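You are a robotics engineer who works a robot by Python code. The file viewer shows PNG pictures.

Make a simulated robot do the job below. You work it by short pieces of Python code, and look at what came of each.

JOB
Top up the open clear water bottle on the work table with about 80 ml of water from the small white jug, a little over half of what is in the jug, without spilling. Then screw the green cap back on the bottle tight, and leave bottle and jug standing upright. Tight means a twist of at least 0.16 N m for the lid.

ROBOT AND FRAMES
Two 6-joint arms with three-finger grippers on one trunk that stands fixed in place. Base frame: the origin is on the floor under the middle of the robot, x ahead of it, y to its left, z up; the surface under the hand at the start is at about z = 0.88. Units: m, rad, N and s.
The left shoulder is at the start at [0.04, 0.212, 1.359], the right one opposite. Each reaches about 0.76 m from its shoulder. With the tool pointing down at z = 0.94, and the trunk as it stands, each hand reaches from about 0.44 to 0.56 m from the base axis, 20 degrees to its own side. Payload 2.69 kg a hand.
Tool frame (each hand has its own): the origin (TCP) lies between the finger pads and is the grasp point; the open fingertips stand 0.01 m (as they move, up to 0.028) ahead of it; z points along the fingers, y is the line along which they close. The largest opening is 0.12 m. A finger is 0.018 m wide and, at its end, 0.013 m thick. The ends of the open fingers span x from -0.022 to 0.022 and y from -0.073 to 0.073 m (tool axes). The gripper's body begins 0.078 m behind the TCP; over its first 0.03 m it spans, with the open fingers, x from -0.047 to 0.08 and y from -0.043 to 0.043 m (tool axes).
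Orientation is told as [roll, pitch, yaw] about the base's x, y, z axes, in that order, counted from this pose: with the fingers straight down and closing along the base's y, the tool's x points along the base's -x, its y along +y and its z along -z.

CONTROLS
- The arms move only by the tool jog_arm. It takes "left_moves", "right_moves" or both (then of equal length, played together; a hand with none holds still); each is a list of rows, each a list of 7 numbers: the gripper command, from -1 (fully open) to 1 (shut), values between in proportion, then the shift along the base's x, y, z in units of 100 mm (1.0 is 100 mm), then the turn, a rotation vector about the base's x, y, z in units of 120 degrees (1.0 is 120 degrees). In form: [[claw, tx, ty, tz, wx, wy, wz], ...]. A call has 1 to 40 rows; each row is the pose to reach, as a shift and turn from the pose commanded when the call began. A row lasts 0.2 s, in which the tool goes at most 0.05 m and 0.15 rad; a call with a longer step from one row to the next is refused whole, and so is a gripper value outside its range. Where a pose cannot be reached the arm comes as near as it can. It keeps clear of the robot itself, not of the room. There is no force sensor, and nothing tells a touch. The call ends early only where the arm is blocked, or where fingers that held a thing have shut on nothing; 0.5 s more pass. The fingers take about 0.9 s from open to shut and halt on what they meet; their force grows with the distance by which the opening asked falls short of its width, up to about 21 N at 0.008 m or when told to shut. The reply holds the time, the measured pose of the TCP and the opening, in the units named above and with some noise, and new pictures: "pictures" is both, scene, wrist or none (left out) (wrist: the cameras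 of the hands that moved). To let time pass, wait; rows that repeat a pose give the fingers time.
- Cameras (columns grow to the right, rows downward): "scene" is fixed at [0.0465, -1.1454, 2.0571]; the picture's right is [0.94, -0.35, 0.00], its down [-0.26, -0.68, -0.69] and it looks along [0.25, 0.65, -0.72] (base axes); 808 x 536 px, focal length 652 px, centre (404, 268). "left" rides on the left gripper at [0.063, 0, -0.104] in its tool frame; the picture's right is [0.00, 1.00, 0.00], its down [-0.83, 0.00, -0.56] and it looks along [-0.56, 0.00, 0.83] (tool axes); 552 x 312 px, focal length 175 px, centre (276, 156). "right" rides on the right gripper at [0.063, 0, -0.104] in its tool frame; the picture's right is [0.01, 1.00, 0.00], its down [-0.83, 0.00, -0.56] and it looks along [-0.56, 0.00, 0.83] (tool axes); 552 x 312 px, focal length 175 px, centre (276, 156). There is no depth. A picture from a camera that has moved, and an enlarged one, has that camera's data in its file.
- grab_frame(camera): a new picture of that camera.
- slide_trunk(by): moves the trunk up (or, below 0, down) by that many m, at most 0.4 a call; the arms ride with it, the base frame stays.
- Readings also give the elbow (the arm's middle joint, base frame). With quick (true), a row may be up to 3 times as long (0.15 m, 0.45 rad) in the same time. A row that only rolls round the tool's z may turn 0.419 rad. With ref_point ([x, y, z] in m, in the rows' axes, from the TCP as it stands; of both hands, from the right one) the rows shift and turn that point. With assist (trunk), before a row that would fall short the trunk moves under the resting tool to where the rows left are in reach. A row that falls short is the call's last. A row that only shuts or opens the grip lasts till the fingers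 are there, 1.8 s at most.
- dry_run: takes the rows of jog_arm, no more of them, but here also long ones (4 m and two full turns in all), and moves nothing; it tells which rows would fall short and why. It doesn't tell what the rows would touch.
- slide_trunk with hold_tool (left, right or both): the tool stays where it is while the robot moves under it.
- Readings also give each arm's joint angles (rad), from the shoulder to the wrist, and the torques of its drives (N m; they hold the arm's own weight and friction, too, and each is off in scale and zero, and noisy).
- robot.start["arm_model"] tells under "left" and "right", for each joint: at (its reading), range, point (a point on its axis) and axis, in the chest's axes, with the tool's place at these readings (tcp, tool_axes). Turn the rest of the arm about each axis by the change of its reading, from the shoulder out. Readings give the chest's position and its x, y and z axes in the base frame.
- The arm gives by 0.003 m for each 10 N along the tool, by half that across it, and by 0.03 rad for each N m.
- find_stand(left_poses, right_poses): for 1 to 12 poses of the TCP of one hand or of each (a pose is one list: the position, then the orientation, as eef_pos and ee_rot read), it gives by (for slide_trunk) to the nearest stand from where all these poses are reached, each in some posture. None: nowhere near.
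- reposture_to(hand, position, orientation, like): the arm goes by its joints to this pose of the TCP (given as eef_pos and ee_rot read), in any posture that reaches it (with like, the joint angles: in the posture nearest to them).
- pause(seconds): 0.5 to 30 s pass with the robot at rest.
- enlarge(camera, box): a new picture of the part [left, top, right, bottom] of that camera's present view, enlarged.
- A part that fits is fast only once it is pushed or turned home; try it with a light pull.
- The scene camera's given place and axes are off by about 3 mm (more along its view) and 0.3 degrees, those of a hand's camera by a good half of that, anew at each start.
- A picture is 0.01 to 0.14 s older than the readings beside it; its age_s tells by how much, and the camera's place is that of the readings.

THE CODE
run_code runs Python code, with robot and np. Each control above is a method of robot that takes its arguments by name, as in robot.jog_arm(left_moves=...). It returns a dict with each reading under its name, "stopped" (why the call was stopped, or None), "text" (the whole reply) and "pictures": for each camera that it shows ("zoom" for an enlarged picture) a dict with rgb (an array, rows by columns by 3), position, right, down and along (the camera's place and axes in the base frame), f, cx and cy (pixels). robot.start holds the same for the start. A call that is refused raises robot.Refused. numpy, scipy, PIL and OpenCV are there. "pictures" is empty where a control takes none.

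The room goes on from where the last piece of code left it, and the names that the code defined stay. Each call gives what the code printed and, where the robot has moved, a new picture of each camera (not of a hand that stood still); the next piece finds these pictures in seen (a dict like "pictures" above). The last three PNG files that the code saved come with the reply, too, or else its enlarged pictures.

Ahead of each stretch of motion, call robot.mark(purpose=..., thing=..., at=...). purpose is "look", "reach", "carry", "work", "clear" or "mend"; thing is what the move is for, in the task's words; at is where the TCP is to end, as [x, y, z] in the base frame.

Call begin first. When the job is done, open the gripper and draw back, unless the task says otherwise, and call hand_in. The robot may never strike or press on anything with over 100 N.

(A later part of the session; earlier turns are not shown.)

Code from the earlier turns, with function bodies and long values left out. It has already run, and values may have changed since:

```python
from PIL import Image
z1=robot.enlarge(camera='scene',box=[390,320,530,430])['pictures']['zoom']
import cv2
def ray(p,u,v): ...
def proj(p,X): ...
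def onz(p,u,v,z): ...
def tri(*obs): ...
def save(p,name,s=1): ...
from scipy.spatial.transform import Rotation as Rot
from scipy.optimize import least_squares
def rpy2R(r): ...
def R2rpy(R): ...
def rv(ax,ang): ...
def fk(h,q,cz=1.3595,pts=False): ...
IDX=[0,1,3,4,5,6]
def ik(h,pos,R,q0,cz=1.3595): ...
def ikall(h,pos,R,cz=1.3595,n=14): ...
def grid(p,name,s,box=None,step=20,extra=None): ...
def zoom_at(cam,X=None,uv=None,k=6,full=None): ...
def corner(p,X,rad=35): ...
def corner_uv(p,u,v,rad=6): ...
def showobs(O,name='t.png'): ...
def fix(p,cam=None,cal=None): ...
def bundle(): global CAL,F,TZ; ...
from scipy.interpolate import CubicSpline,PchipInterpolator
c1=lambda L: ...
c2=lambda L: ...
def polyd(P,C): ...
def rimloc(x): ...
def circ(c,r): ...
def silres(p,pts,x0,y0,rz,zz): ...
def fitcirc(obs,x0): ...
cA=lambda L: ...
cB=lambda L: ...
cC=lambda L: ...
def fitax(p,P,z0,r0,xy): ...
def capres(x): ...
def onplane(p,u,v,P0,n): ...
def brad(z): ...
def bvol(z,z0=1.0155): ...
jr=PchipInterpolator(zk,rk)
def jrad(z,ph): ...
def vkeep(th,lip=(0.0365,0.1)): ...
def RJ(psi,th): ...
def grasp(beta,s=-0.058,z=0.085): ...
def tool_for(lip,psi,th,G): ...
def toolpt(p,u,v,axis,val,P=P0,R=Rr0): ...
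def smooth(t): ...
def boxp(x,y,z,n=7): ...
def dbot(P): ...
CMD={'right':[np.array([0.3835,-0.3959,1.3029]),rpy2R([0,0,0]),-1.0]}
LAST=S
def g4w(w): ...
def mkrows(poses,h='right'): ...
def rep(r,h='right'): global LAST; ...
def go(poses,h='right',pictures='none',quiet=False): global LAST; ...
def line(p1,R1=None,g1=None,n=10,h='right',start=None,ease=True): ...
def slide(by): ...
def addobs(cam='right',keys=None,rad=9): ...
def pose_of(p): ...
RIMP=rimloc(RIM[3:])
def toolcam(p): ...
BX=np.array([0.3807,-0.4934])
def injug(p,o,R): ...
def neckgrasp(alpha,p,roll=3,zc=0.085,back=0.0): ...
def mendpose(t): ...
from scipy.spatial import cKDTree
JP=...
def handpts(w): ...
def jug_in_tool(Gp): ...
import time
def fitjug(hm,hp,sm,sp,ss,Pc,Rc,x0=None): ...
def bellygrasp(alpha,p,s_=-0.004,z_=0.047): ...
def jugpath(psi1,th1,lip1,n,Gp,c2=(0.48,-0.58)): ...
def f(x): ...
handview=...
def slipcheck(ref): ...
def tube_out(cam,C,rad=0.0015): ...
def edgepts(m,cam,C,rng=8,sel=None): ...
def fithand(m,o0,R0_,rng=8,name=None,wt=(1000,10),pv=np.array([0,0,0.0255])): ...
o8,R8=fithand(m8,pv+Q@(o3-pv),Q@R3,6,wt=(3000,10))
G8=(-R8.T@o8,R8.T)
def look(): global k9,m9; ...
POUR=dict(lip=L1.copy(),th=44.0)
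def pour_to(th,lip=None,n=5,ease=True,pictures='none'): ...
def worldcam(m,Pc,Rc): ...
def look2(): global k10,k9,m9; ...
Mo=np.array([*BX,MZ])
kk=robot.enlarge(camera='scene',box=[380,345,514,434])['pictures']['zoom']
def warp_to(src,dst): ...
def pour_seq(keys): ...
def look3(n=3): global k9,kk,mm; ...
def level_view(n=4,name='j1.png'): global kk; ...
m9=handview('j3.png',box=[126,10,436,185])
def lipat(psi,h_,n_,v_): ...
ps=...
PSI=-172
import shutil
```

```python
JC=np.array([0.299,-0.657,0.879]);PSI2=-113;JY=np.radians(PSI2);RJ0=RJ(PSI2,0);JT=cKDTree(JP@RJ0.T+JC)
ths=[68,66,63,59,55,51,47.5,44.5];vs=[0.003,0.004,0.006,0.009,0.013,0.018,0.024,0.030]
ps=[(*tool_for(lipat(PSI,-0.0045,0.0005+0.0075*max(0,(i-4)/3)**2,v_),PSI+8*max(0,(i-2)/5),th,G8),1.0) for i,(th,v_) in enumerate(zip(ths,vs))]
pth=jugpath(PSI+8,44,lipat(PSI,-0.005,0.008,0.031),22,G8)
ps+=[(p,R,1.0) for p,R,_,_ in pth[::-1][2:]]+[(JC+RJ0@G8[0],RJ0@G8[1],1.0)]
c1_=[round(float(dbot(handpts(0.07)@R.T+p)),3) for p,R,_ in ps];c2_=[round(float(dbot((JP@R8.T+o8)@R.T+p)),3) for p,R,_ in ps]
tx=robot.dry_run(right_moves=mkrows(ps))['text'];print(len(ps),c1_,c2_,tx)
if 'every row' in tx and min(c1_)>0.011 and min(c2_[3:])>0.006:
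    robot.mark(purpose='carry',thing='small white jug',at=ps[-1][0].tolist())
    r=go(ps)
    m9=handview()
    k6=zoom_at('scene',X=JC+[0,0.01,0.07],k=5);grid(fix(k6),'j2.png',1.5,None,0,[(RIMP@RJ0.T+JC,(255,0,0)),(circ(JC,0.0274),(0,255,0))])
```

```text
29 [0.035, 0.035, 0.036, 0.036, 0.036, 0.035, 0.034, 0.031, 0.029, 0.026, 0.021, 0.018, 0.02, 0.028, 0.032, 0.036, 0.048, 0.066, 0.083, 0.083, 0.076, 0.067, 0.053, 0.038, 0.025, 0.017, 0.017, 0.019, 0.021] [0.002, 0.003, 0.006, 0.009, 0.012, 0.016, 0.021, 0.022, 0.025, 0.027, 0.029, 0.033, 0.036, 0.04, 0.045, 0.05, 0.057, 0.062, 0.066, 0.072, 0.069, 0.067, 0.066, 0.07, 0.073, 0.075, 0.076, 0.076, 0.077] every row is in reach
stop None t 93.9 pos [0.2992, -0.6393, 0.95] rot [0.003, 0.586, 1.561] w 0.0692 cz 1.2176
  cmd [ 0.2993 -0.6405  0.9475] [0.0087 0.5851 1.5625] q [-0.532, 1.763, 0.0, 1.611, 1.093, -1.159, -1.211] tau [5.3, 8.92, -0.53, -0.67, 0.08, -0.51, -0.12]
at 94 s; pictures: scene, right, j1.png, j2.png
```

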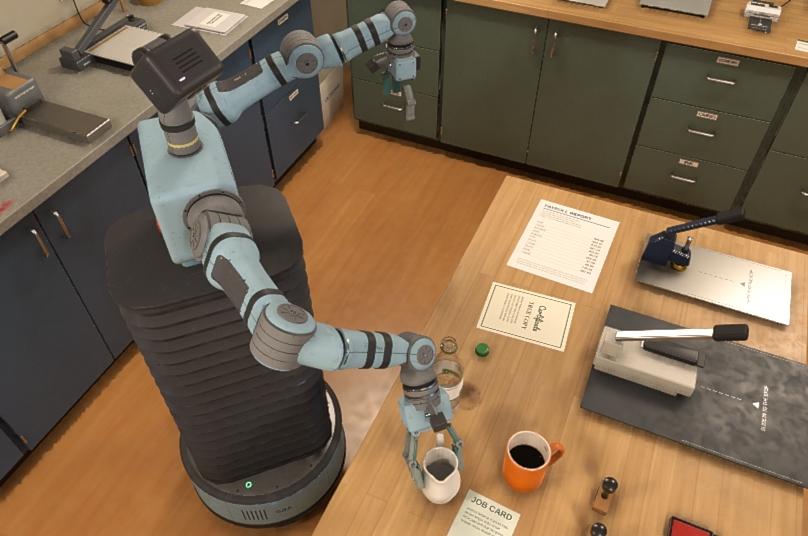

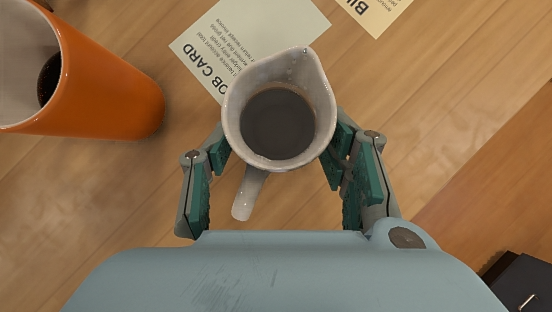

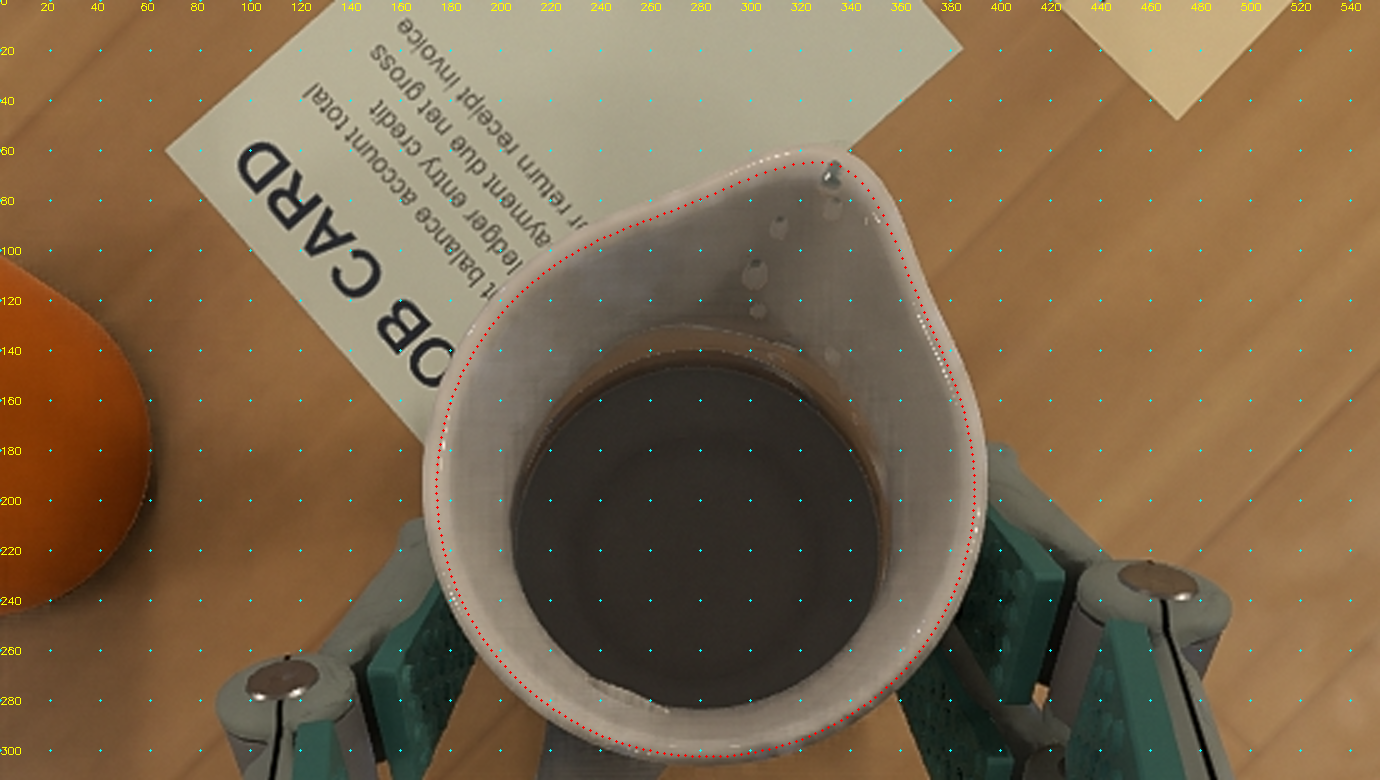

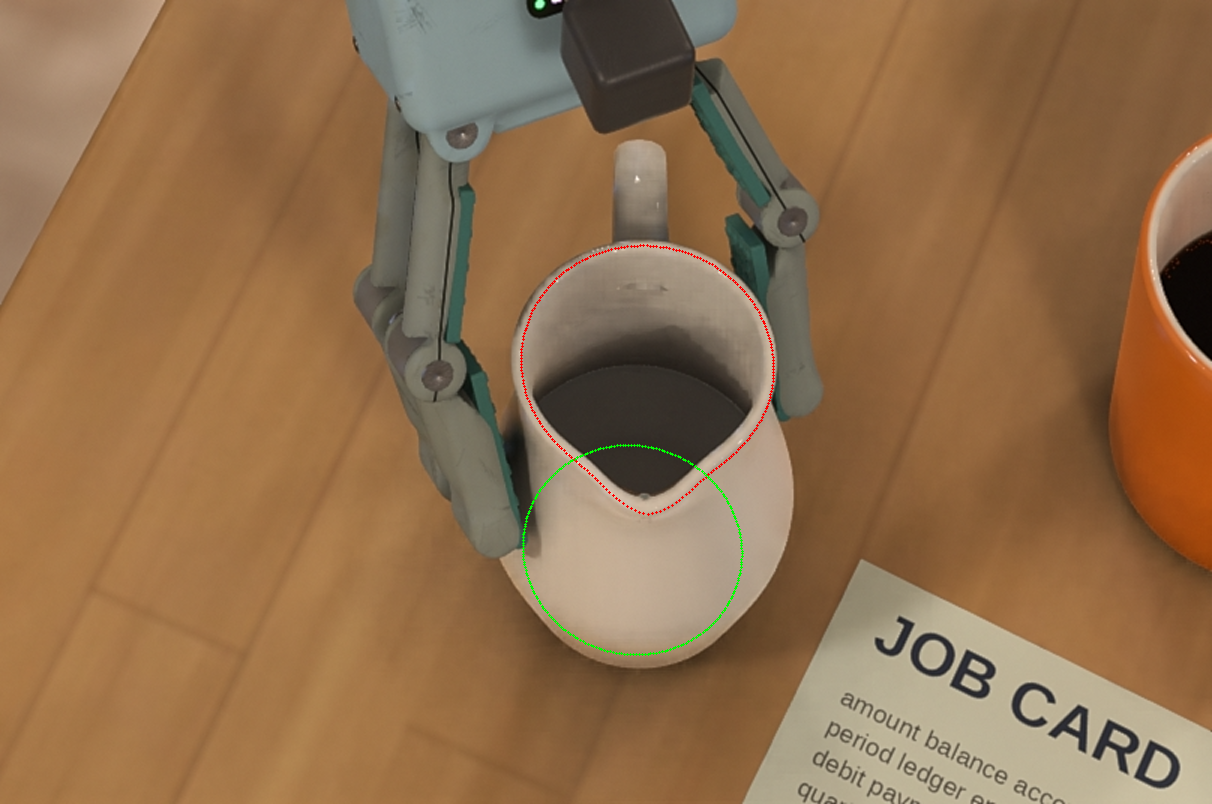

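```python
from scipy.spatial.transform import RotationSpline
def Rdown(yaw,tx_=0,ty_=0):
    # tool leaning so that the fingers point towards +x by tx_, towards +y by ty_ (deg)
    return Rot.from_rotvec(np.radians([ty_,-tx_,0])).as_matrix()@rpy2R([0,0,np.radians(yaw)])
def spline(W,n,ease=True):
    P=np.array([w[0] for w in W]);Rs=Rot.from_matrix([w[1] for w in W]);gs=[w[2] for w in W]
    d=[np.linalg.norm(P[i+1]-P[i])+0.12*(Rs[i+1]*Rs[i].inv()).magnitude() for i in range(len(W)-1)];u=np.r_[0,np.cumsum(d)]/sum(d)
    ts=np.arange(1,n+1)/n
    if ease: ts=0.75*smooth(ts)+0.25*ts
    cs=PchipInterpolator(u,P);rs=RotationSpline(u,Rs)
    return [(cs(t),rs(t).as_matrix(),float(np.interp(t,u,gs))) for t in np.clip(ts,0,1)]
CAPXY=np.array([0.5120,-0.3997])
p0,Ra,_=CMD['right']
def tocap(x2,x3=0.375):
    return spline([(p0,Ra,g4w(0.095)),(p0-0.085*Ra[:,2]+[-0.002,0,0],Ra,g4w(0.095)),([x2,-0.48,1.05],Rdown(90,0,-12),g4w(0.06)),([x3,-0.39,1.05],Rdown(90,22),g4w(0.05)),([0.48,-0.385,1.01],Rdown(90,20),g4w(0.05)),([*CAPXY,0.945],Rdown(90),g4w(0.05))],24)
for x2,x3 in ((0.295,0.375),(0.285,0.375),(0.28,0.365),(0.275,0.36),(0.27,0.355),(0.285,0.355)):
    ps=tocap(x2,x3);q=np.array(LAST['right_joint angles']);o=[]
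    for i,(p,R,g_) in enumerate(ps):
        if i>13: q[1]=min(q[1],1.3)
        q,e=ik('right',p,R,q,1.218);o.append((round(float(q[1]),2),round(float(e)*1000)))
    print(x2,x3,o,round(min(dbot(handpts((1-g_)*0.06)@R.T+p) for p,R,g_ in ps),3));print(robot.dry_run(right_moves=mkrows(ps))['text'])
```

```text
0.295 0.375 [(1.75, 0), (1.67, 0), (1.57, 2), (1.57, 3), (1.57, 2), (1.57, 0), (1.41, 0), (1.42, 2), (1.43, 3), (1.48, 0), (1.57, 3), (1.57, 3), (1.51, 0), (1.28, 0), (1.12, 0), (0.9, 0), (0.73, 1), (0.63, 3), (0.56, 6), (0.5, 5), (0.45, 0), (0.43, 0), (0.41, 0), (0.4, 0)] 0.008
right hand would fall short: row 3, 4, 5, 6, 11, 12, 19, 20, 21, 22, 23, 24 (row 3: the arm can't take that pose from this posture; short by 0.016 m and 0.0 rad; another posture of the arm reaches the last pose; with assist the robot looks for a place from which the rows are in reach)
0.285 0.375 [(1.75, 0), (1.67, 0), (1.57, 1), (1.57, 3), (1.57, 2), (1.57, 1), (1.57, 0), (1.53, 0), (1.57, 1), (1.57, 6), (1.57, 9), (1.57, 7), (1.57, 2), (1.31, 0), (1.13, 0), (0.91, 0), (0.73, 1), (0.63, 3), (0.56, 6), (0.5, 5), (0.46, 0), (0.43, 0), (0.41, 0), (0.4, 0)] 0.017
right hand would fall short: row 3, 4, 5, 6, 9, 10, 11, 12, 13, 19, 20, 21, 22, 23, 24 (row 3: the arm can't take that pose from this posture; short by 0.015 m and 0.0 rad; another posture of the arm reaches the last pose; with assist the robot looks for a place from which the rows are in reach)
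0.28 0.365 [(1.75, 0), (1.67, 0), (1.57, 2), (1.57, 3), (1.57, 2), (1.57, 1), (1.57, 1), (1.57, 2), (1.57, 5), (1.57, 9), (1.57, 12), (1.57, 11), (1.57, 6), (1.47, 0), (1.18, 0), (0.93, 0), (0.74, 0), (0.63, 3), (0.57, 6), (0.5, 5), (0.46, 1), (0.43, 0), (0.41, 0), (0.4, 0)] 0.016
right hand would fall short: row 3, 4, 5, 6, 7, 8, 9, 10, 11, 12, 13, 19, 20, 21, 22, 23, 24 (row 3: the arm can't take that pose from this posture; short by 0.016 m and 0.0 rad; another posture of the arm reaches the last pose; with assist the robot looks for a place from which the rows are in reach)
0.275 0.36 [(1.75, 0), (1.66, 0), (1.57, 2), (1.57, 3), (1.57, 2), (1.57, 2), (1.57, 2), (1.57, 4), (1.57, 8), (1.57, 13), (1.57, 15), (1.57, 13), (1.57, 8), (1.57, 2), (1.22, 0), (0.94, 0), (0.74, 0), (0.63, 3), (0.57, 6), (0.5, 6), (0.46, 1), (0.43, 0), (0.41, 0), (0.4, 0)] 0.015
right hand would fall short: row 3, 4, 5, 6, 7, 8, 9, 10, 11, 12, 13, 14, 19, 20, 21, 22, 23, 24 (row 3: the arm can't take that pose from this posture; short by 0.01 m and 0.0 rad; another posture of the arm reaches the last pose; with assist the robot looks for a place from which the rows are in reach)
0.27 0.355 [(1.75, 0), (1.66, 0), (1.57, 2), (1.57, 3), (1.57, 2), (1.57, 2), (1.57, 4), (1.57, 6), (1.57, 11), (1.57, 16), (1.57, 18), (1.57, 16), (1.57, 11), (1.57, 4), (1.26, 0), (0.95, 0), (0.75, 0), (0.64, 2), (0.57, 6), (0.51, 6), (0.46, 1), (0.43, 0), (0.41, 0), (0.4, 0)] 0.015
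right hand would fall short: row 3, 4, 5, 6, 7, 8, 9, 10, 11, 12, 13, 14, 19, 20, 21, 22, 23, 24 (row 3: the arm can't take that pose from this posture; short by 0.016 m and 0.0 rad; another posture of the arm reaches the last pose; with assist the robot looks for a place from which the rows are in reach)
0.285 0.355 [(1.75, 0), (1.66, 0), (1.57, 2), (1.57, 3), (1.57, 2), (1.57, 1), (1.52, 0), (1.5, 0), (1.57, 1), (1.57, 6), (1.57, 10), (1.57, 10), (1.57, 7), (1.57, 3), (1.23, 0), (0.94, 0), (0.74, 0), (0.63, 3), (0.57, 6), (0.5, 6), (0.46, 1), (0.43, 0), (0.41, 0), (0.4, 0)] 0.015
right hand would fall short: row 3, 4, 5, 6, 9, 10, 11, 12, 13, 14, 19, 20, 21, 22, 23, 24 (row 3: the arm can't take that pose from this posture; short by 0.01 m and 0.0 rad; another posture of the arm reaches the last pose; with assist the robot looks for a place from which the rows are in reach)
at 94 s; pictures: scene
```

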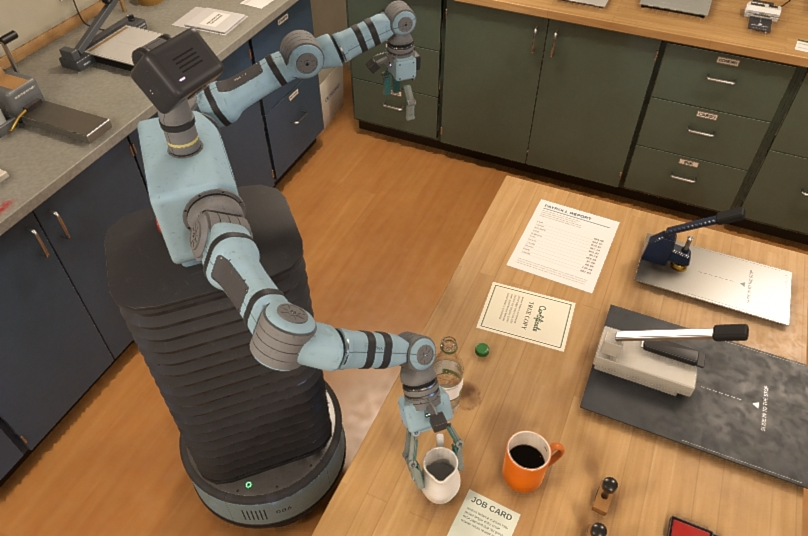

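```python
def jline(qa,qb,cz,w=0.05,pr=True):
    out=[]
    for t in np.linspace(0,1,9):
        p,R,P=fk('right',qa+(qb-qa)*t,cz,True);arm=np.vstack([np.linspace(P[i],P[i+1],10) for i in range(1,5)])
        out.append([*p,dbot(handpts(w)@R.T+p),dbot(arm),np.degrees(np.arccos(-R[2,2]))])
    out=np.array(out)
    if pr: print(out.round(3))
    return out
PA=np.array([0.335,-0.595,1.165]);RA=Rdown(90,10,-18)
ps=spline([(p0,Ra,g4w(0.095)),(p0+[0.018,0.03,0.085],Rdown(90,2,-31),g4w(0.095)),(PA,RA,g4w(0.05))],10)
q=np.array(LAST['right_joint angles'])
for p,R,g_ in ps:
    q,e=ik('right',p,R,q,1.218);H_=handpts((1-g_)*0.06)@R.T+p;print(p,q[IDX].round(2),round(e,4),round(dbot(H_),3),round(JT.query(H_)[0].min(),4))
print(robot.dry_run(right_moves=mkrows(ps))['text'])
qA=q
PB=np.array([0.52,-0.40,1.16]);RB=Rdown(90,45)
qB,e=ik('right',PB,RB,[1.0,0.7,0,1.5,0.3,-1.7,-1.8],1.218);print(qB,e)
jline(qA,qB,1.218)
q=qB
for p,R,g_ in line([*CAPXY,0.945],Rdown(90),n=8,start=(PB,RB,0)):
    q,e=ik('right',p,R,q,1.218);P=fk('right',q,1.218,True)[2];arm=np.vstack([np.linspace(P[i],P[i+1],10) for i in range(1,5)])
    print(p,q[IDX].round(2),round(e,4),round(dbot(handpts(0.05)@R.T+p),3),round(dbot(arm),3))
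```

```text
[ 0.3019 -0.6359  0.9582] [-0.5   1.77  1.62  1.11 -1.18 -1.22] 0.0 0.019 0.0129
[ 0.3062 -0.628   0.9771] [-0.38  1.72  1.66  1.09 -1.29 -1.27] 0.0 0.018 0.0091
[ 0.3116 -0.6187  1.0019] [-0.24  1.69  1.69  1.09 -1.41 -1.32] 0.0 0.017 0.0131
[ 0.317  -0.611   1.0302] [-0.12  1.69  1.71  1.13 -1.49 -1.37] 0.0 0.022 0.0348
[ 0.3218 -0.6057  1.0599] [-0.04  1.73  1.7   1.21 -1.53 -1.42] 0.0 0.03 0.0573
[ 0.3262 -0.6011  1.0892] [ 0.01  1.79  1.66  1.33 -1.51 -1.47] 0.0 0.055 0.0824
[ 0.3299 -0.5978  1.1161] [ 0.03  1.87  1.61  1.45 -1.49 -1.52] 0.0 0.084 0.1064
[ 0.3326 -0.5959  1.1388] [ 0.03  1.93  1.55  1.57 -1.46 -1.58] 0.0 0.093 0.1275
[ 0.3342 -0.5951  1.1557] [ 0.03  1.98  1.49  1.66 -1.45 -1.63] 0.0 0.098 0.1435
[ 0.335 -0.595  1.165] [ 0.03  2.    1.46  1.7  -1.44 -1.66] 0.0 0.101 0.1525
every row is in reach
[ 0.9515  0.7364  0.      1.741   0.7635 -1.8617 -1.4516] 5.0407849531080865e-11
[[ 0.335 -0.595  1.165  0.101  0.29  20.591]
 [ 0.335 -0.596  1.14   0.092  0.271 19.835]
 [ 0.346 -0.588  1.117  0.078  0.249 20.327]
 [ 0.366 -0.573  1.099  0.05   0.228 22.167]
 [ 0.394 -0.55   1.089  0.018  0.205 25.217]
 [ 0.426 -0.52   1.09   0.     0.182 29.232]
 [ 0.46  -0.485  1.102  0.019  0.16  33.984]
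 [ 0.493 -0.444  1.126  0.061  0.14  39.289]
 [ 0.52  -0.4    1.16   0.114  0.134 45.   ]]
[ 0.5197 -0.4     1.1508] [ 0.95  0.72  1.72  0.75 -1.88 -1.46] 0.0 0.11 0.132
[ 0.5188 -0.4     1.1264] [ 0.94  0.69  1.67  0.71 -1.93 -1.5 ] 0.0 0.098 0.126
[ 0.5175 -0.3999  1.092 ] [ 0.94  0.63  1.58  0.63 -1.98 -1.56] 0.0 0.084 0.119
[ 0.516  -0.3999  1.0525] [ 0.94  0.57  1.45  0.54 -2.01 -1.64] 0.0018 0.077 0.114
[ 0.5145 -0.3998  1.013 ] [ 0.96  0.51  1.28  0.43 -2.01 -1.73] 0.003 0.076 0.111
[ 0.5132 -0.3997  0.9786] [ 0.99  0.45  1.09  0.31 -1.99 -1.8 ] 0.0 0.076 0.114
[ 0.5123 -0.3997  0.9542] [ 1.04  0.42  0.9   0.23 -1.94 -1.84] 0.0 0.074 0.118
[ 0.512  -0.3997  0.945 ] [ 1.07  0.4   0.81  0.2  -1.91 -1.86] 0.0 0.074 0.12
at 94 s; pictures: scene
```

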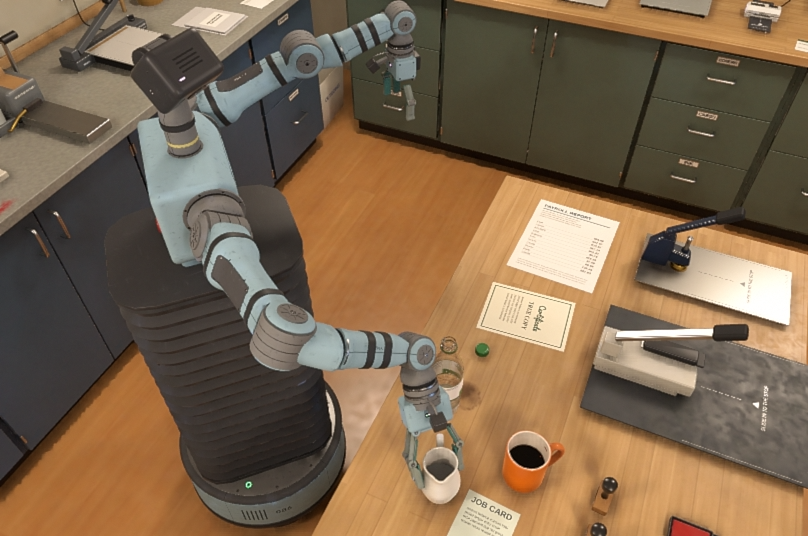

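```python
for PA,RA,PB,RB in (([0.345,-0.56,1.18],Rdown(90,14,-14),[0.46,-0.47,1.19],Rdown(90,38,-4)),([0.36,-0.55,1.18],Rdown(90,18,-14),[0.45,-0.48,1.185],Rdown(90,36,-6))):
    qA,e=ik('right',np.array(PA),RA,qA,1.218);qB,e2=ik('right',np.array(PB),RB,qB,1.218);print(qA.round(2),e,qB.round(2),e2);jline(qA,qB,1.218)
PA,PB=np.array(PA),np.array(PB)
ps=spline([(p0,Ra,g4w(0.095)),(p0+[0.018,0.026,0.085],Rdown(90,2,-30),g4w(0.095)),([0.335,-0.59,1.13],Rdown(90,9,-20),g4w(0.06)),(PA,RA,g4w(0.05))],11)
q=np.array(LAST['right_joint angles'])
for p,R,g_ in ps:
    q,e=ik('right',p,R,q,1.218);H_=handpts((1-g_)*0.06)@R.T+p;print(p,q[IDX].round(2),round(e,4),round(dbot(H_),3),round(JT.query(H_)[0].min(),4))
print(robot.dry_run(right_moves=mkrows(ps))['text'])
q=qB
for p,R,g_ in spline([(PB,RB,0),([0.515,-0.42,1.12],Rdown(90,38,-2),0),([0.525,-0.402,1.02],Rdown(90,21),0),([*CAPXY,0.94],Rdown(90),0)],12):
    q,e=ik('right',p,R,q,1.218);P=fk('right',q,1.218,True)[2];arm=np.vstack([np.linspace(P[i],P[i+1],10) for i in range(1,5)])
    print(p,q[IDX].round(2),round(e,4),round(dbot(handpts(0.05)@R.T+p),3),round(dbot(arm),3))
```

```text
[ 0.08  2.04  0.    1.53  1.8  -1.42 -1.6 ] 1.4121973337481171e-11 [ 1.05  0.95  0.    1.66  0.91 -2.01 -1.54] 8.019696865980767e-05
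[[ 0.345 -0.56   1.18   0.08   0.306 19.799]
 [ 0.34  -0.568  1.168  0.079  0.298 20.442]
 [ 0.343 -0.57   1.157  0.072  0.288 21.644]
 [ 0.353 -0.566  1.147  0.059  0.276 23.398]
 [ 0.369 -0.557  1.142  0.04   0.26  25.652]
 [ 0.39  -0.542  1.142  0.02   0.24  28.333]
 [ 0.413 -0.523  1.15   0.013  0.218 31.367]
 [ 0.438 -0.499  1.166  0.039  0.192 34.685]
 [ 0.46  -0.47   1.19   0.074  0.174 38.229]]
[ 0.09  2.03  0.    1.58  1.78 -1.35 -1.54] 3.7222444547095283e-09 [ 1.01  0.99  0.    1.68  0.93 -2.01 -1.55] 0.002168278414381188
[[ 0.36  -0.55   1.18   0.066  0.301 22.804]
 [ 0.354 -0.559  1.171  0.066  0.295 23.542]
 [ 0.354 -0.563  1.161  0.061  0.287 24.602]
 [ 0.361 -0.561  1.153  0.052  0.277 25.992]
 [ 0.373 -0.554  1.148  0.038  0.263 27.7  ]
 [ 0.39  -0.543  1.148  0.023  0.245 29.694]
 [ 0.41  -0.526  1.153  0.016  0.224 31.936]
 [ 0.43  -0.505  1.165  0.033  0.199 34.386]
 [ 0.45  -0.48   1.184  0.062  0.18  37.003]]
[ 0.3019 -0.6369  0.9588] [-0.5   1.76  1.61  1.11 -1.19 -1.23] 0.0 0.019 0.0128
[ 0.3062 -0.6306  0.9784] [-0.36  1.71  1.64  1.09 -1.3  -1.3 ] 0.0 0.02 0.0089
[ 0.3116 -0.6227  1.004 ] [-0.2   1.67  1.67  1.09 -1.43 -1.37] 0.0 0.021 0.0129
[ 0.3175 -0.6143  1.0332] [-0.11  1.69  1.68  1.15 -1.49 -1.41] 0.0 0.026 0.0355
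[ 0.3228 -0.607   1.0646] [-0.04  1.75  1.66  1.26 -1.5  -1.45] 0.0 0.036 0.0607
[ 0.3276 -0.6004  1.0961] [ 0.01  1.82  1.62  1.4  -1.49 -1.5 ] 0.0 0.065 0.0888
[ 0.3333 -0.5925  1.1238] [ 0.04  1.89  1.58  1.52 -1.47 -1.55] 0.0 0.084 0.1148
[ 0.3406 -0.5814  1.1458] [ 0.07  1.94  1.56  1.62 -1.44 -1.57] 0.0 0.081 0.1375
[ 0.3488 -0.5682  1.1626] [ 0.08  1.98  1.57  1.69 -1.4  -1.56] 0.0 0.075 0.156
[ 0.3558 -0.5568  1.174 ] [ 0.09  2.01  1.58  1.75 -1.37 -1.55] 0.0 0.068 0.1692
[ 0.36 -0.55  1.18] [ 0.09  2.03  1.58  1.78 -1.35 -1.54] 0.0 0.066 0.1765
every row is in reach
[ 0.4603 -0.4709  1.1786] [ 1.01  0.95  1.68  0.88 -2.01 -1.55] 0.0015 0.066 0.169
[ 0.4775 -0.4559  1.1668] [ 1.    0.87  1.67  0.82 -2.   -1.55] 0.0 0.074 0.153
[ 0.4972 -0.4383  1.1498] [ 0.97  0.8   1.67  0.77 -1.95 -1.54] 0.0 0.082 0.138
[ 0.5125 -0.4233  1.1279] [ 0.92  0.75  1.66  0.73 -1.9  -1.53] 0.0 0.087 0.126
[ 0.5185 -0.4144  1.1009] [ 0.88  0.71  1.64  0.7  -1.88 -1.54] 0.0 0.076 0.118
[ 0.5225 -0.4075  1.0687] [ 0.87  0.65  1.57  0.64 -1.89 -1.58] 0.0 0.073 0.112
[ 0.5247 -0.4031  1.0359] [ 0.89  0.58  1.45  0.55 -1.92 -1.64] 0.0 0.073 0.108
[ 0.5247 -0.4014  1.0072] [ 0.93  0.52  1.3   0.45 -1.94 -1.71] 0.0 0.076 0.108
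[ 0.5221 -0.4005  0.9827] [ 0.96  0.47  1.15  0.36 -1.95 -1.77] 0.0 0.078 0.11
[ 0.5182 -0.3999  0.9627] [ 1.    0.44  1.01  0.29 -1.93 -1.81] 0.0 0.076 0.114
[ 0.5145 -0.3997  0.9482] [ 1.03  0.42  0.89  0.24 -1.91 -1.84] 0.0 0.074 0.117
[ 0.512  -0.3997  0.94  ] [ 1.06  0.4   0.81  0.2  -1.89 -1.86] 0.0 0.074 0.12
at 94 s; pictures: scene
```

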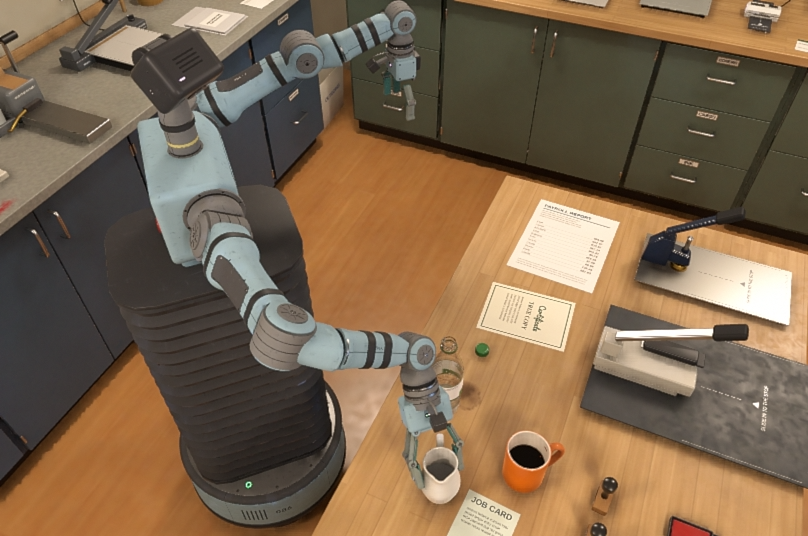

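```python
PA,RA,PB,RB=np.array([0.36,-0.565,1.205]),Rdown(90,21,-17),np.array([0.465,-0.50,1.205]),Rdown(90,43,-12)
qA,e=ik('right',PA,RA,qA,1.218);qB,e2=ik('right',PB,RB,qB,1.218);print(qA.round(2),e,qB.round(2),e2);o=jline(qA,qB,1.218)
ps=spline([(p0,Ra,g4w(0.095)),(p0+[0.020,0.023,0.085],Rdown(90,1,-30),g4w(0.095)),([0.338,-0.597,1.135],Rdown(90,9,-22),g4w(0.06)),(PA,RA,g4w(0.05))],11)
cl=[min(dbot(handpts((1-g_)*0.06)@R.T+p) for p,R,g_ in ps),min(JT.query(handpts((1-g_)*0.06)@R.T+p)[0].min() for p,R,g_ in ps)]
ps=[(p0,Ra,g4w(0.095))]+ps
tx=robot.dry_run(right_moves=mkrows(ps))['text'];print(cl,tx)
if 'every row' in tx and cl[0]>0.013 and cl[1]>0.006:
    robot.mark(purpose='clear',thing='small white jug',at=PA.tolist())
    r=go(ps)
    k6=zoom_at('scene',X=JC+[0,0.01,0.07],k=6);grid(fix(k6),'j3.png',2,[230,40,570,500],20)
    kk=robot.enlarge(camera='scene',box=[360,325,540,445])['pictures']['zoom'];save(kk,'j1.png',1.7)
    level_view(2,'j4.png');save(kk,'j4.png');grid(fix(k6),'j3.png',2,[230,40,570,500],20);save(np.array(Image.open('j1.png')),'j1.png');save(np.array(Image.open('j2.png')),'j2.png')
```

```text
[ 0.14  2.04  0.    1.55  1.75 -1.35 -1.58] 3.4117435134256396e-09 [ 1.01  1.    0.    1.69  0.83 -1.9  -1.61] 5.348915300107821e-15
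[[ 0.36  -0.565  1.205  0.092  0.322 27.019]
 [ 0.356 -0.575  1.193  0.09   0.312 28.057]
 [ 0.359 -0.579  1.182  0.083  0.301 29.449]
 [ 0.368 -0.578  1.173  0.074  0.288 31.207]
 [ 0.382 -0.572  1.167  0.061  0.271 33.319]
 [ 0.401 -0.56   1.167  0.049  0.251 35.76 ]
 [ 0.422 -0.545  1.173  0.046  0.228 38.49 ]
 [ 0.444 -0.524  1.185  0.06   0.203 41.466]
 [ 0.465 -0.5    1.205  0.089  0.182 44.643]]
[np.float64(0.018402537903949443), np.float64(0.007930257412824302)] every row is in reach
stop None t 97.1 pos [0.3609, -0.5628, 1.2046] rot [-0.375, 0.293, 1.511] w 0.0497 cz 1.2176
  cmd [ 0.36  -0.565  1.205] [-0.3773  0.2899  1.5151] q [0.143, 2.044, 0.0, 1.566, 1.744, -1.349, -1.56] tau [6.62, 10.7, -0.48, -2.18, -0.51, 0.32, -0.1]
at 97 s; pictures: scene, right, j3.png, j1.png, j2.png
```

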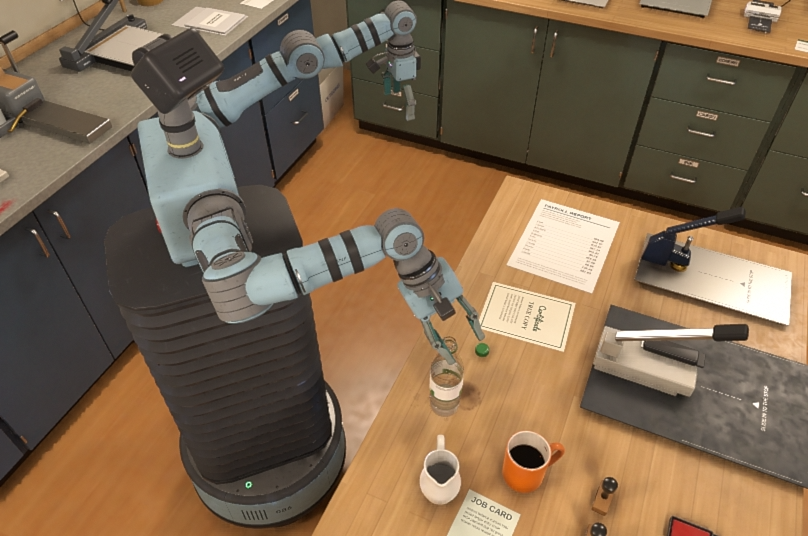

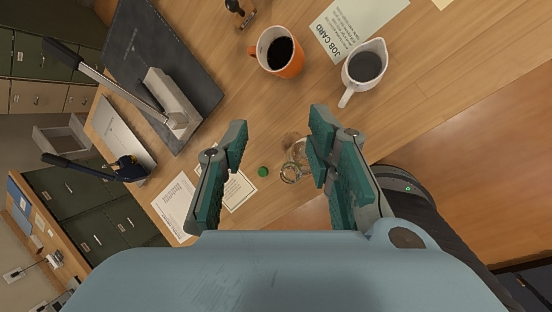

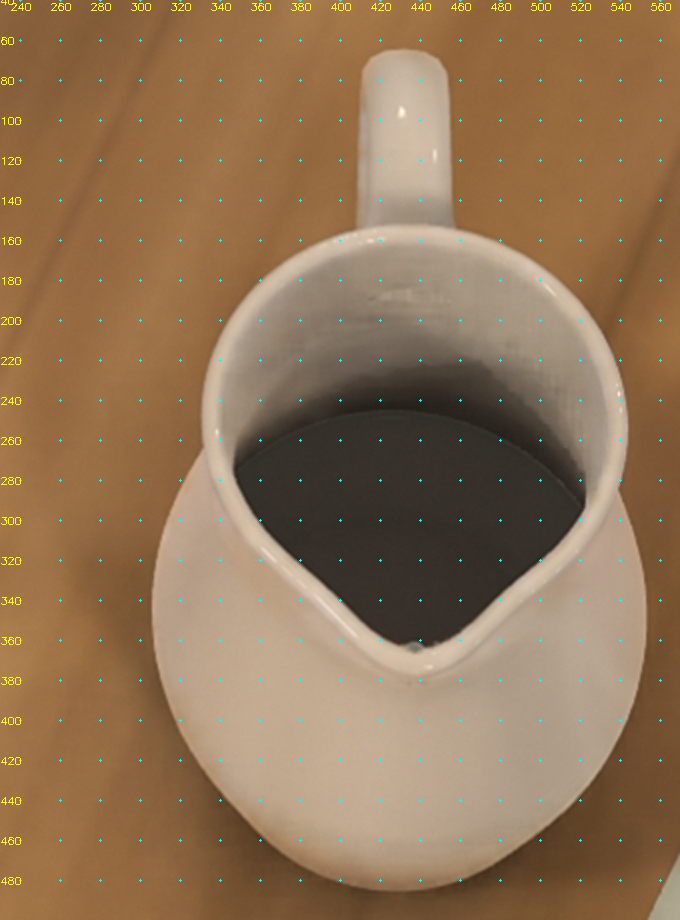

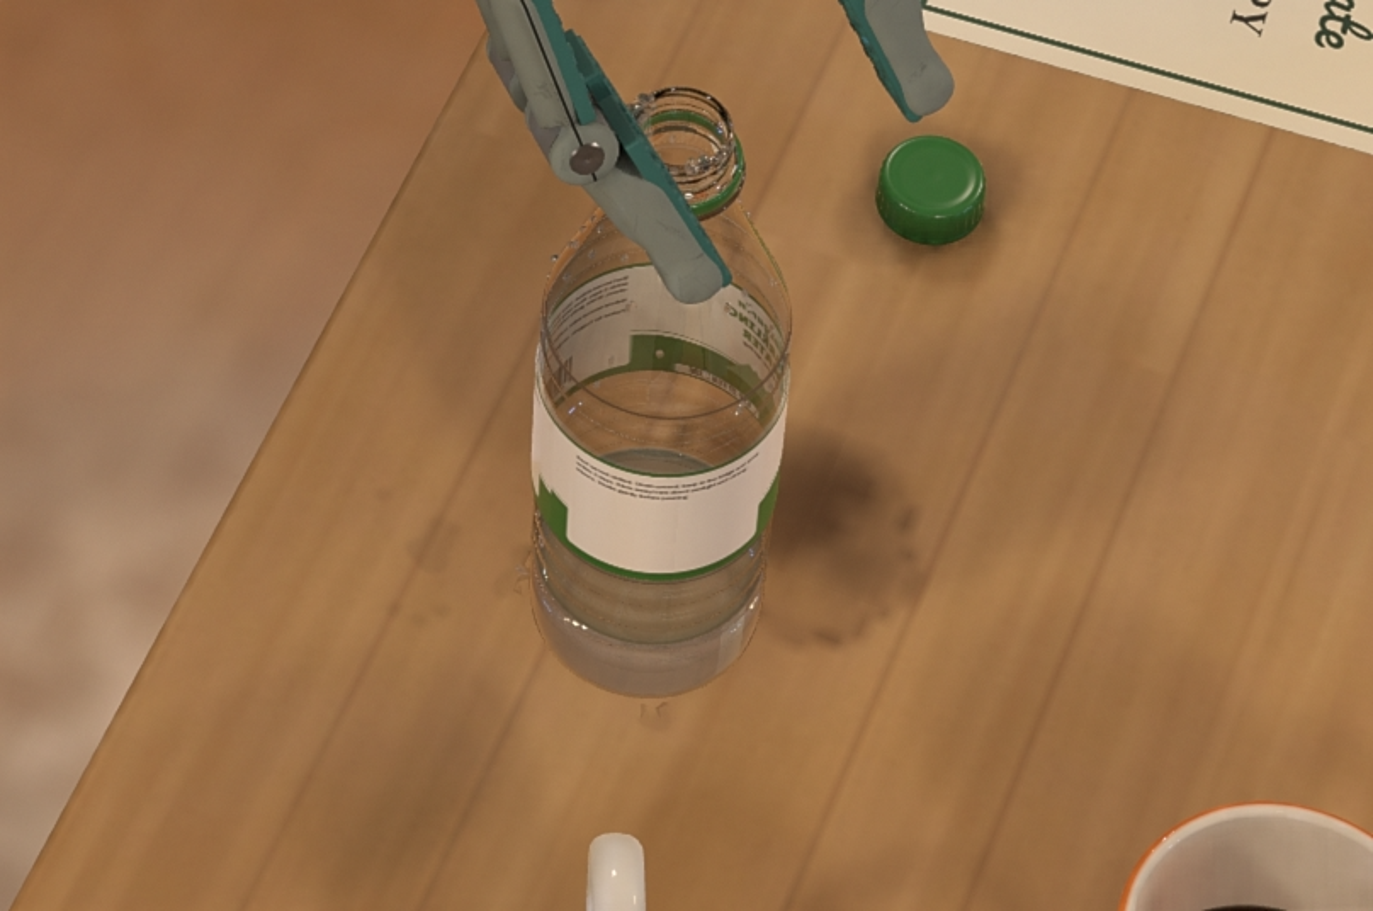

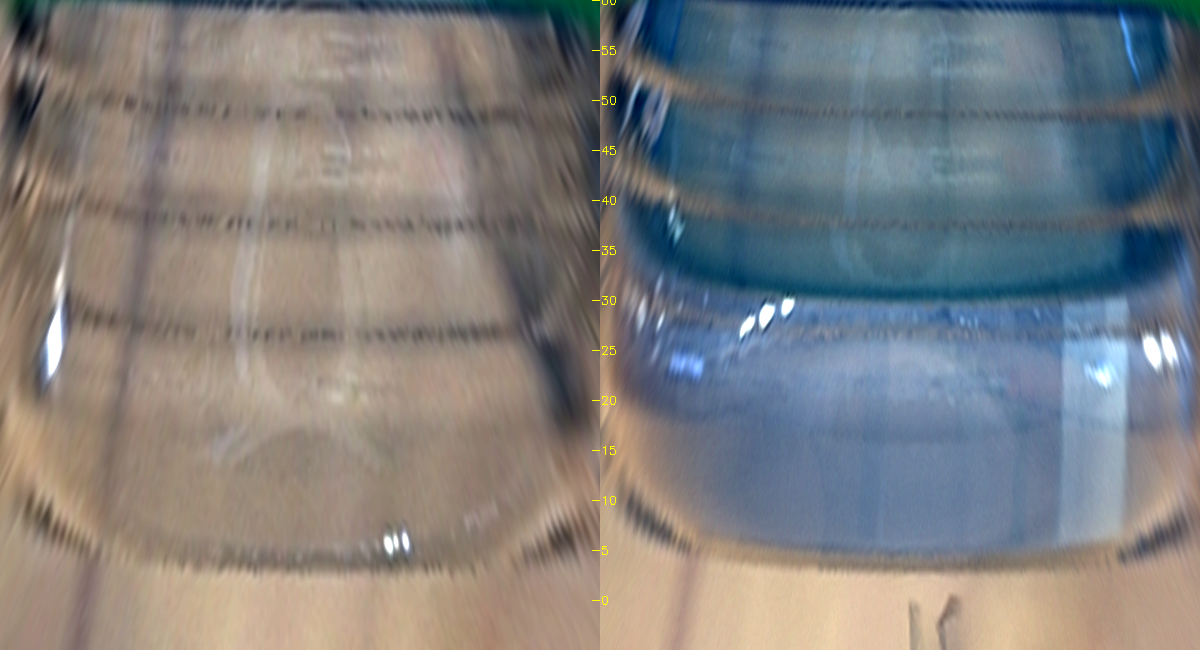

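```python
K6=fix(k6)
rp=c1([(211,415),(225,345),(270,283),(340,243),(410,233),(480,244),(550,285),(600,345),(618,420),(603,495),(560,555),(510,600),(465,645),(420,662),(375,648),(330,605),(275,555),(230,490)])
s=least_squares(lambda x:polyd(rp,proj(K6,RIMP@RJ(x[2]*1000,0).T+[x[0],x[1],0.8785])),[0.299,-0.659,-0.113],x_scale=0.001);jc=s.x;print(jc,np.std(s.fun))
wp=c1([(238,467),(280,437),(330,416),(390,409),(450,415),(500,436),(550,470),(583,505)])
print('free',fitax(K6,wp,0.91,0.033,jc))
s=least_squares(lambda x:polyd(wp,proj(K6,circ([jc[0],jc[1],0.8785+x[0]],float(jr(x[0]))-0.0037))),[0.03],x_scale=0.001);print('jug level',s.x,np.std(s.fun))
zt=np.linspace(s.x[0],0.056,100);print('left the jug ml',np.trapezoid(np.pi*(jr(zt)-0.0037)**2,zt)*1e6)
kk=robot.enlarge(camera='scene',box=[380,345,514,434])['pictures']['zoom'];kk['cam']='scene'
grid(fix(kk),'j1.png',5,[285,220,515,450],20)
```

```text
[ 0.2983 -0.6609 -0.113 ] 0.8383618692721898
free (array([0.9122, 0.0345]), np.float64(0.33681142727274926))
jug level [0.0356] 0.5310639709278518
left the jug ml 68.95506013310765
at 97 s; pictures: j1.png
```

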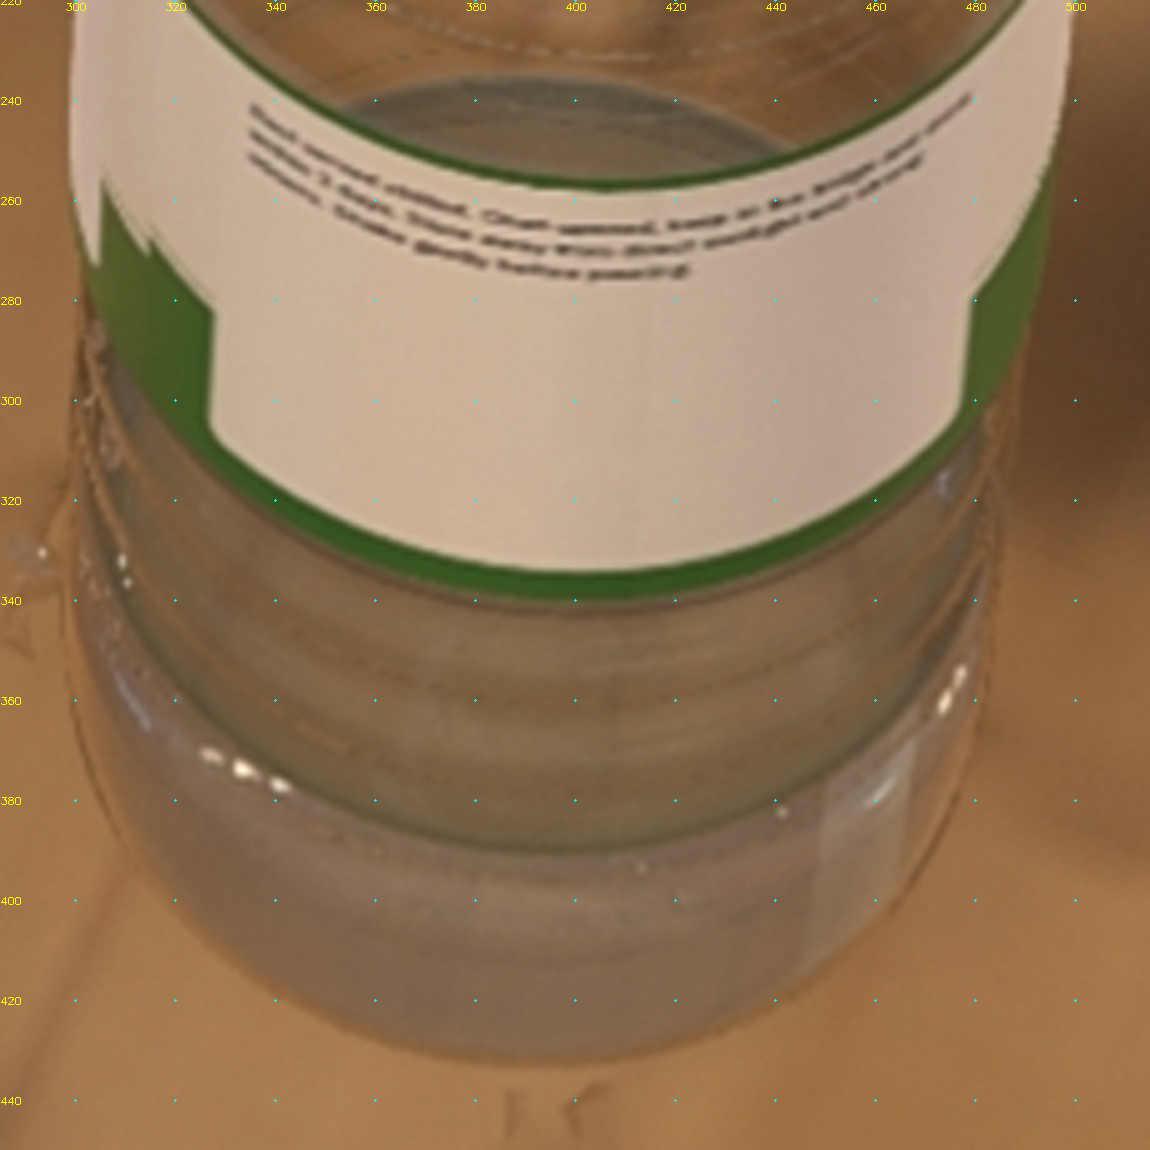

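```python
bp=np.array([(335,106),(400,86),(470,76),(540,73),(620,82),(700,103),(790,147),(118,630),(160,700),(230,757),(330,812),(440,846),(550,857),(660,847),(770,808),(870,750),(940,675),(965,630)])/5+[285,220]
print('bottle',fitax(fix(kk),bp,0.907,0.031,BX))
jh=zoom_at('right',uv=(364,68),k=5);grid(fix(jh),'j1.png',4,[130,0,420,280],20)
jl=zoom_at('scene',X=JC+[0,0.0,0.08],k=6);im=np.array(jl['rgb']).astype(float);jl2=dict(jl);jl2['rgb']=np.clip((im-30)*2.5,0,255);grid(fix(jl2),'j2.png',5,[320,140,550,340],20)
```

```text
bottle (array([0.9063, 0.0312]), np.float64(0.8224946338202352))
at 97 s; pictures: j1.png, j2.png
```

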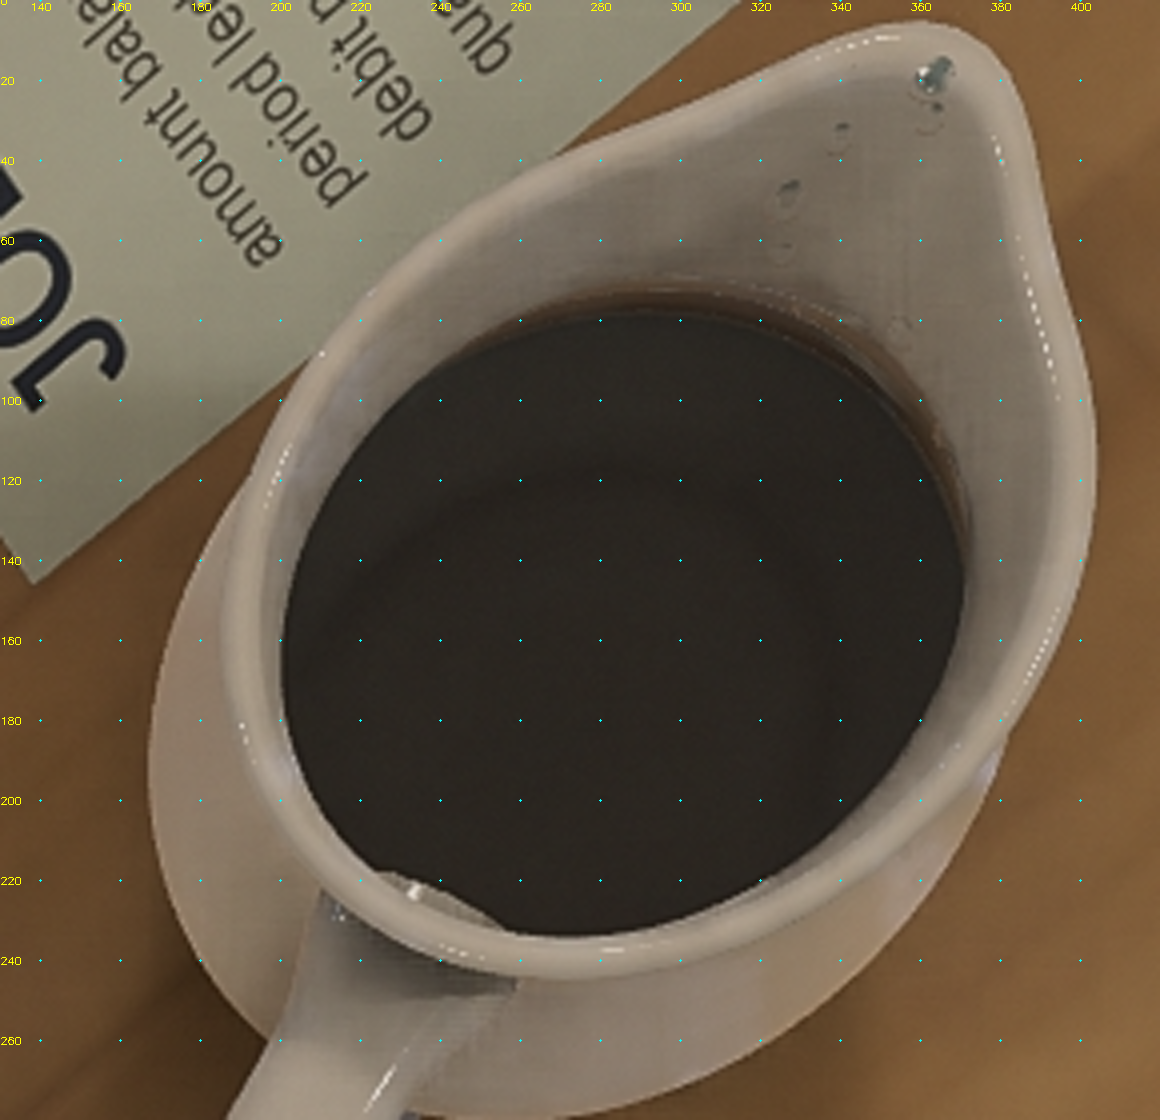

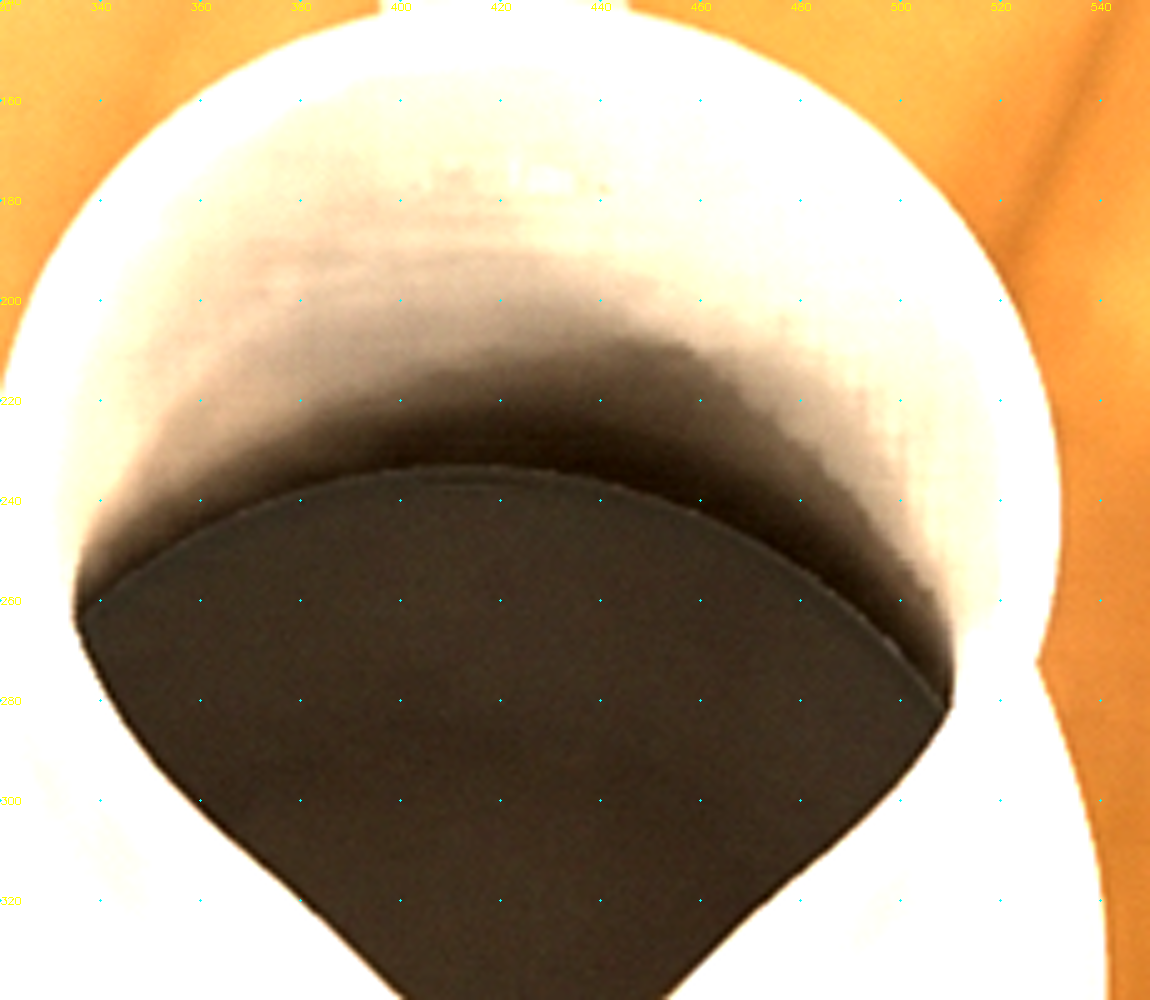

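```python
robot.mark(purpose='reach',thing='green cap',at=[*CAPXY.tolist(),0.912])
r=robot.reposture_to(hand='right',position=PB.tolist(),orientation=R2rpy(RB).tolist(),like=qB.tolist())
CMD['right'][:2]=[PB.copy(),RB];rep(r)
assert np.abs(np.array(r['right_joint angles'])-qB).max()<0.15 and np.linalg.norm(np.array(r['right_eef_pos'])-PB)<0.008
g5=g4w(0.05)
ps=spline([(PB,RB,g5),([0.515,-0.43,1.125],Rdown(90,39,-4),g5),([0.526,-0.402,1.02],Rdown(90,22),g5),([*CAPXY,0.94],Rdown(90),g5)],14)
tx=robot.dry_run(right_moves=mkrows(ps))['text'];print(tx)
if 'every row' in tx:
    r=go(ps)
    Pc,Rc=CMD['right'][:2]
    cp=robot.enlarge(camera='right',box=[206,80,346,160])['pictures']['zoom'];cp['cam']='right'
    grid(worldcam(cp,Pc,Rc),'j1.png',2.5,None,20,[(circ([*CAPXY,0.879],0.0157)[::3],(255,0,0)),(circ([*CAPXY,0.8902],0.015)[::3],(0,0,255))])
    cs_=zoom_at('scene',X=[*CAPXY,0.91],k=6);grid(fix(cs_),'j2.png',1.7,None,20)
```

```text
stop None t 98.7 pos [0.4642, -0.4996, 1.2056] rot [-0.76, 0.193, 1.492] w 0.0497 cz 1.2176
  cmd [ 0.465 -0.5    1.205] [-0.7604  0.19    1.4947] q [-0.051, 2.142, 0.0, 1.693, 1.742, -0.752, -1.276] tau [8.25, 9.39, -0.39, -2.95, -0.43, 0.74, -0.09]
Traceback (most recent call last):
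  File "code61", line 5, in <module>
    assert np.abs(np.array(r['right_joint angles'])-qB).max()<0.15 and np.linalg.norm(np.array(r['right_eef_pos'])-PB)<0.008
           ^^^^^^^^^^^^^^^^^^^^^^^^^^^^^^^^^^^^^^^^^^^^^^^^^^^^^^^^^^^^^^^^^^^^^^^^^^^^^^^^^^^^^^^^^^^^^^^^^^^^^^^^^^^^^^^^^
AssertionError
at 99 s; pictures: scene, right
```

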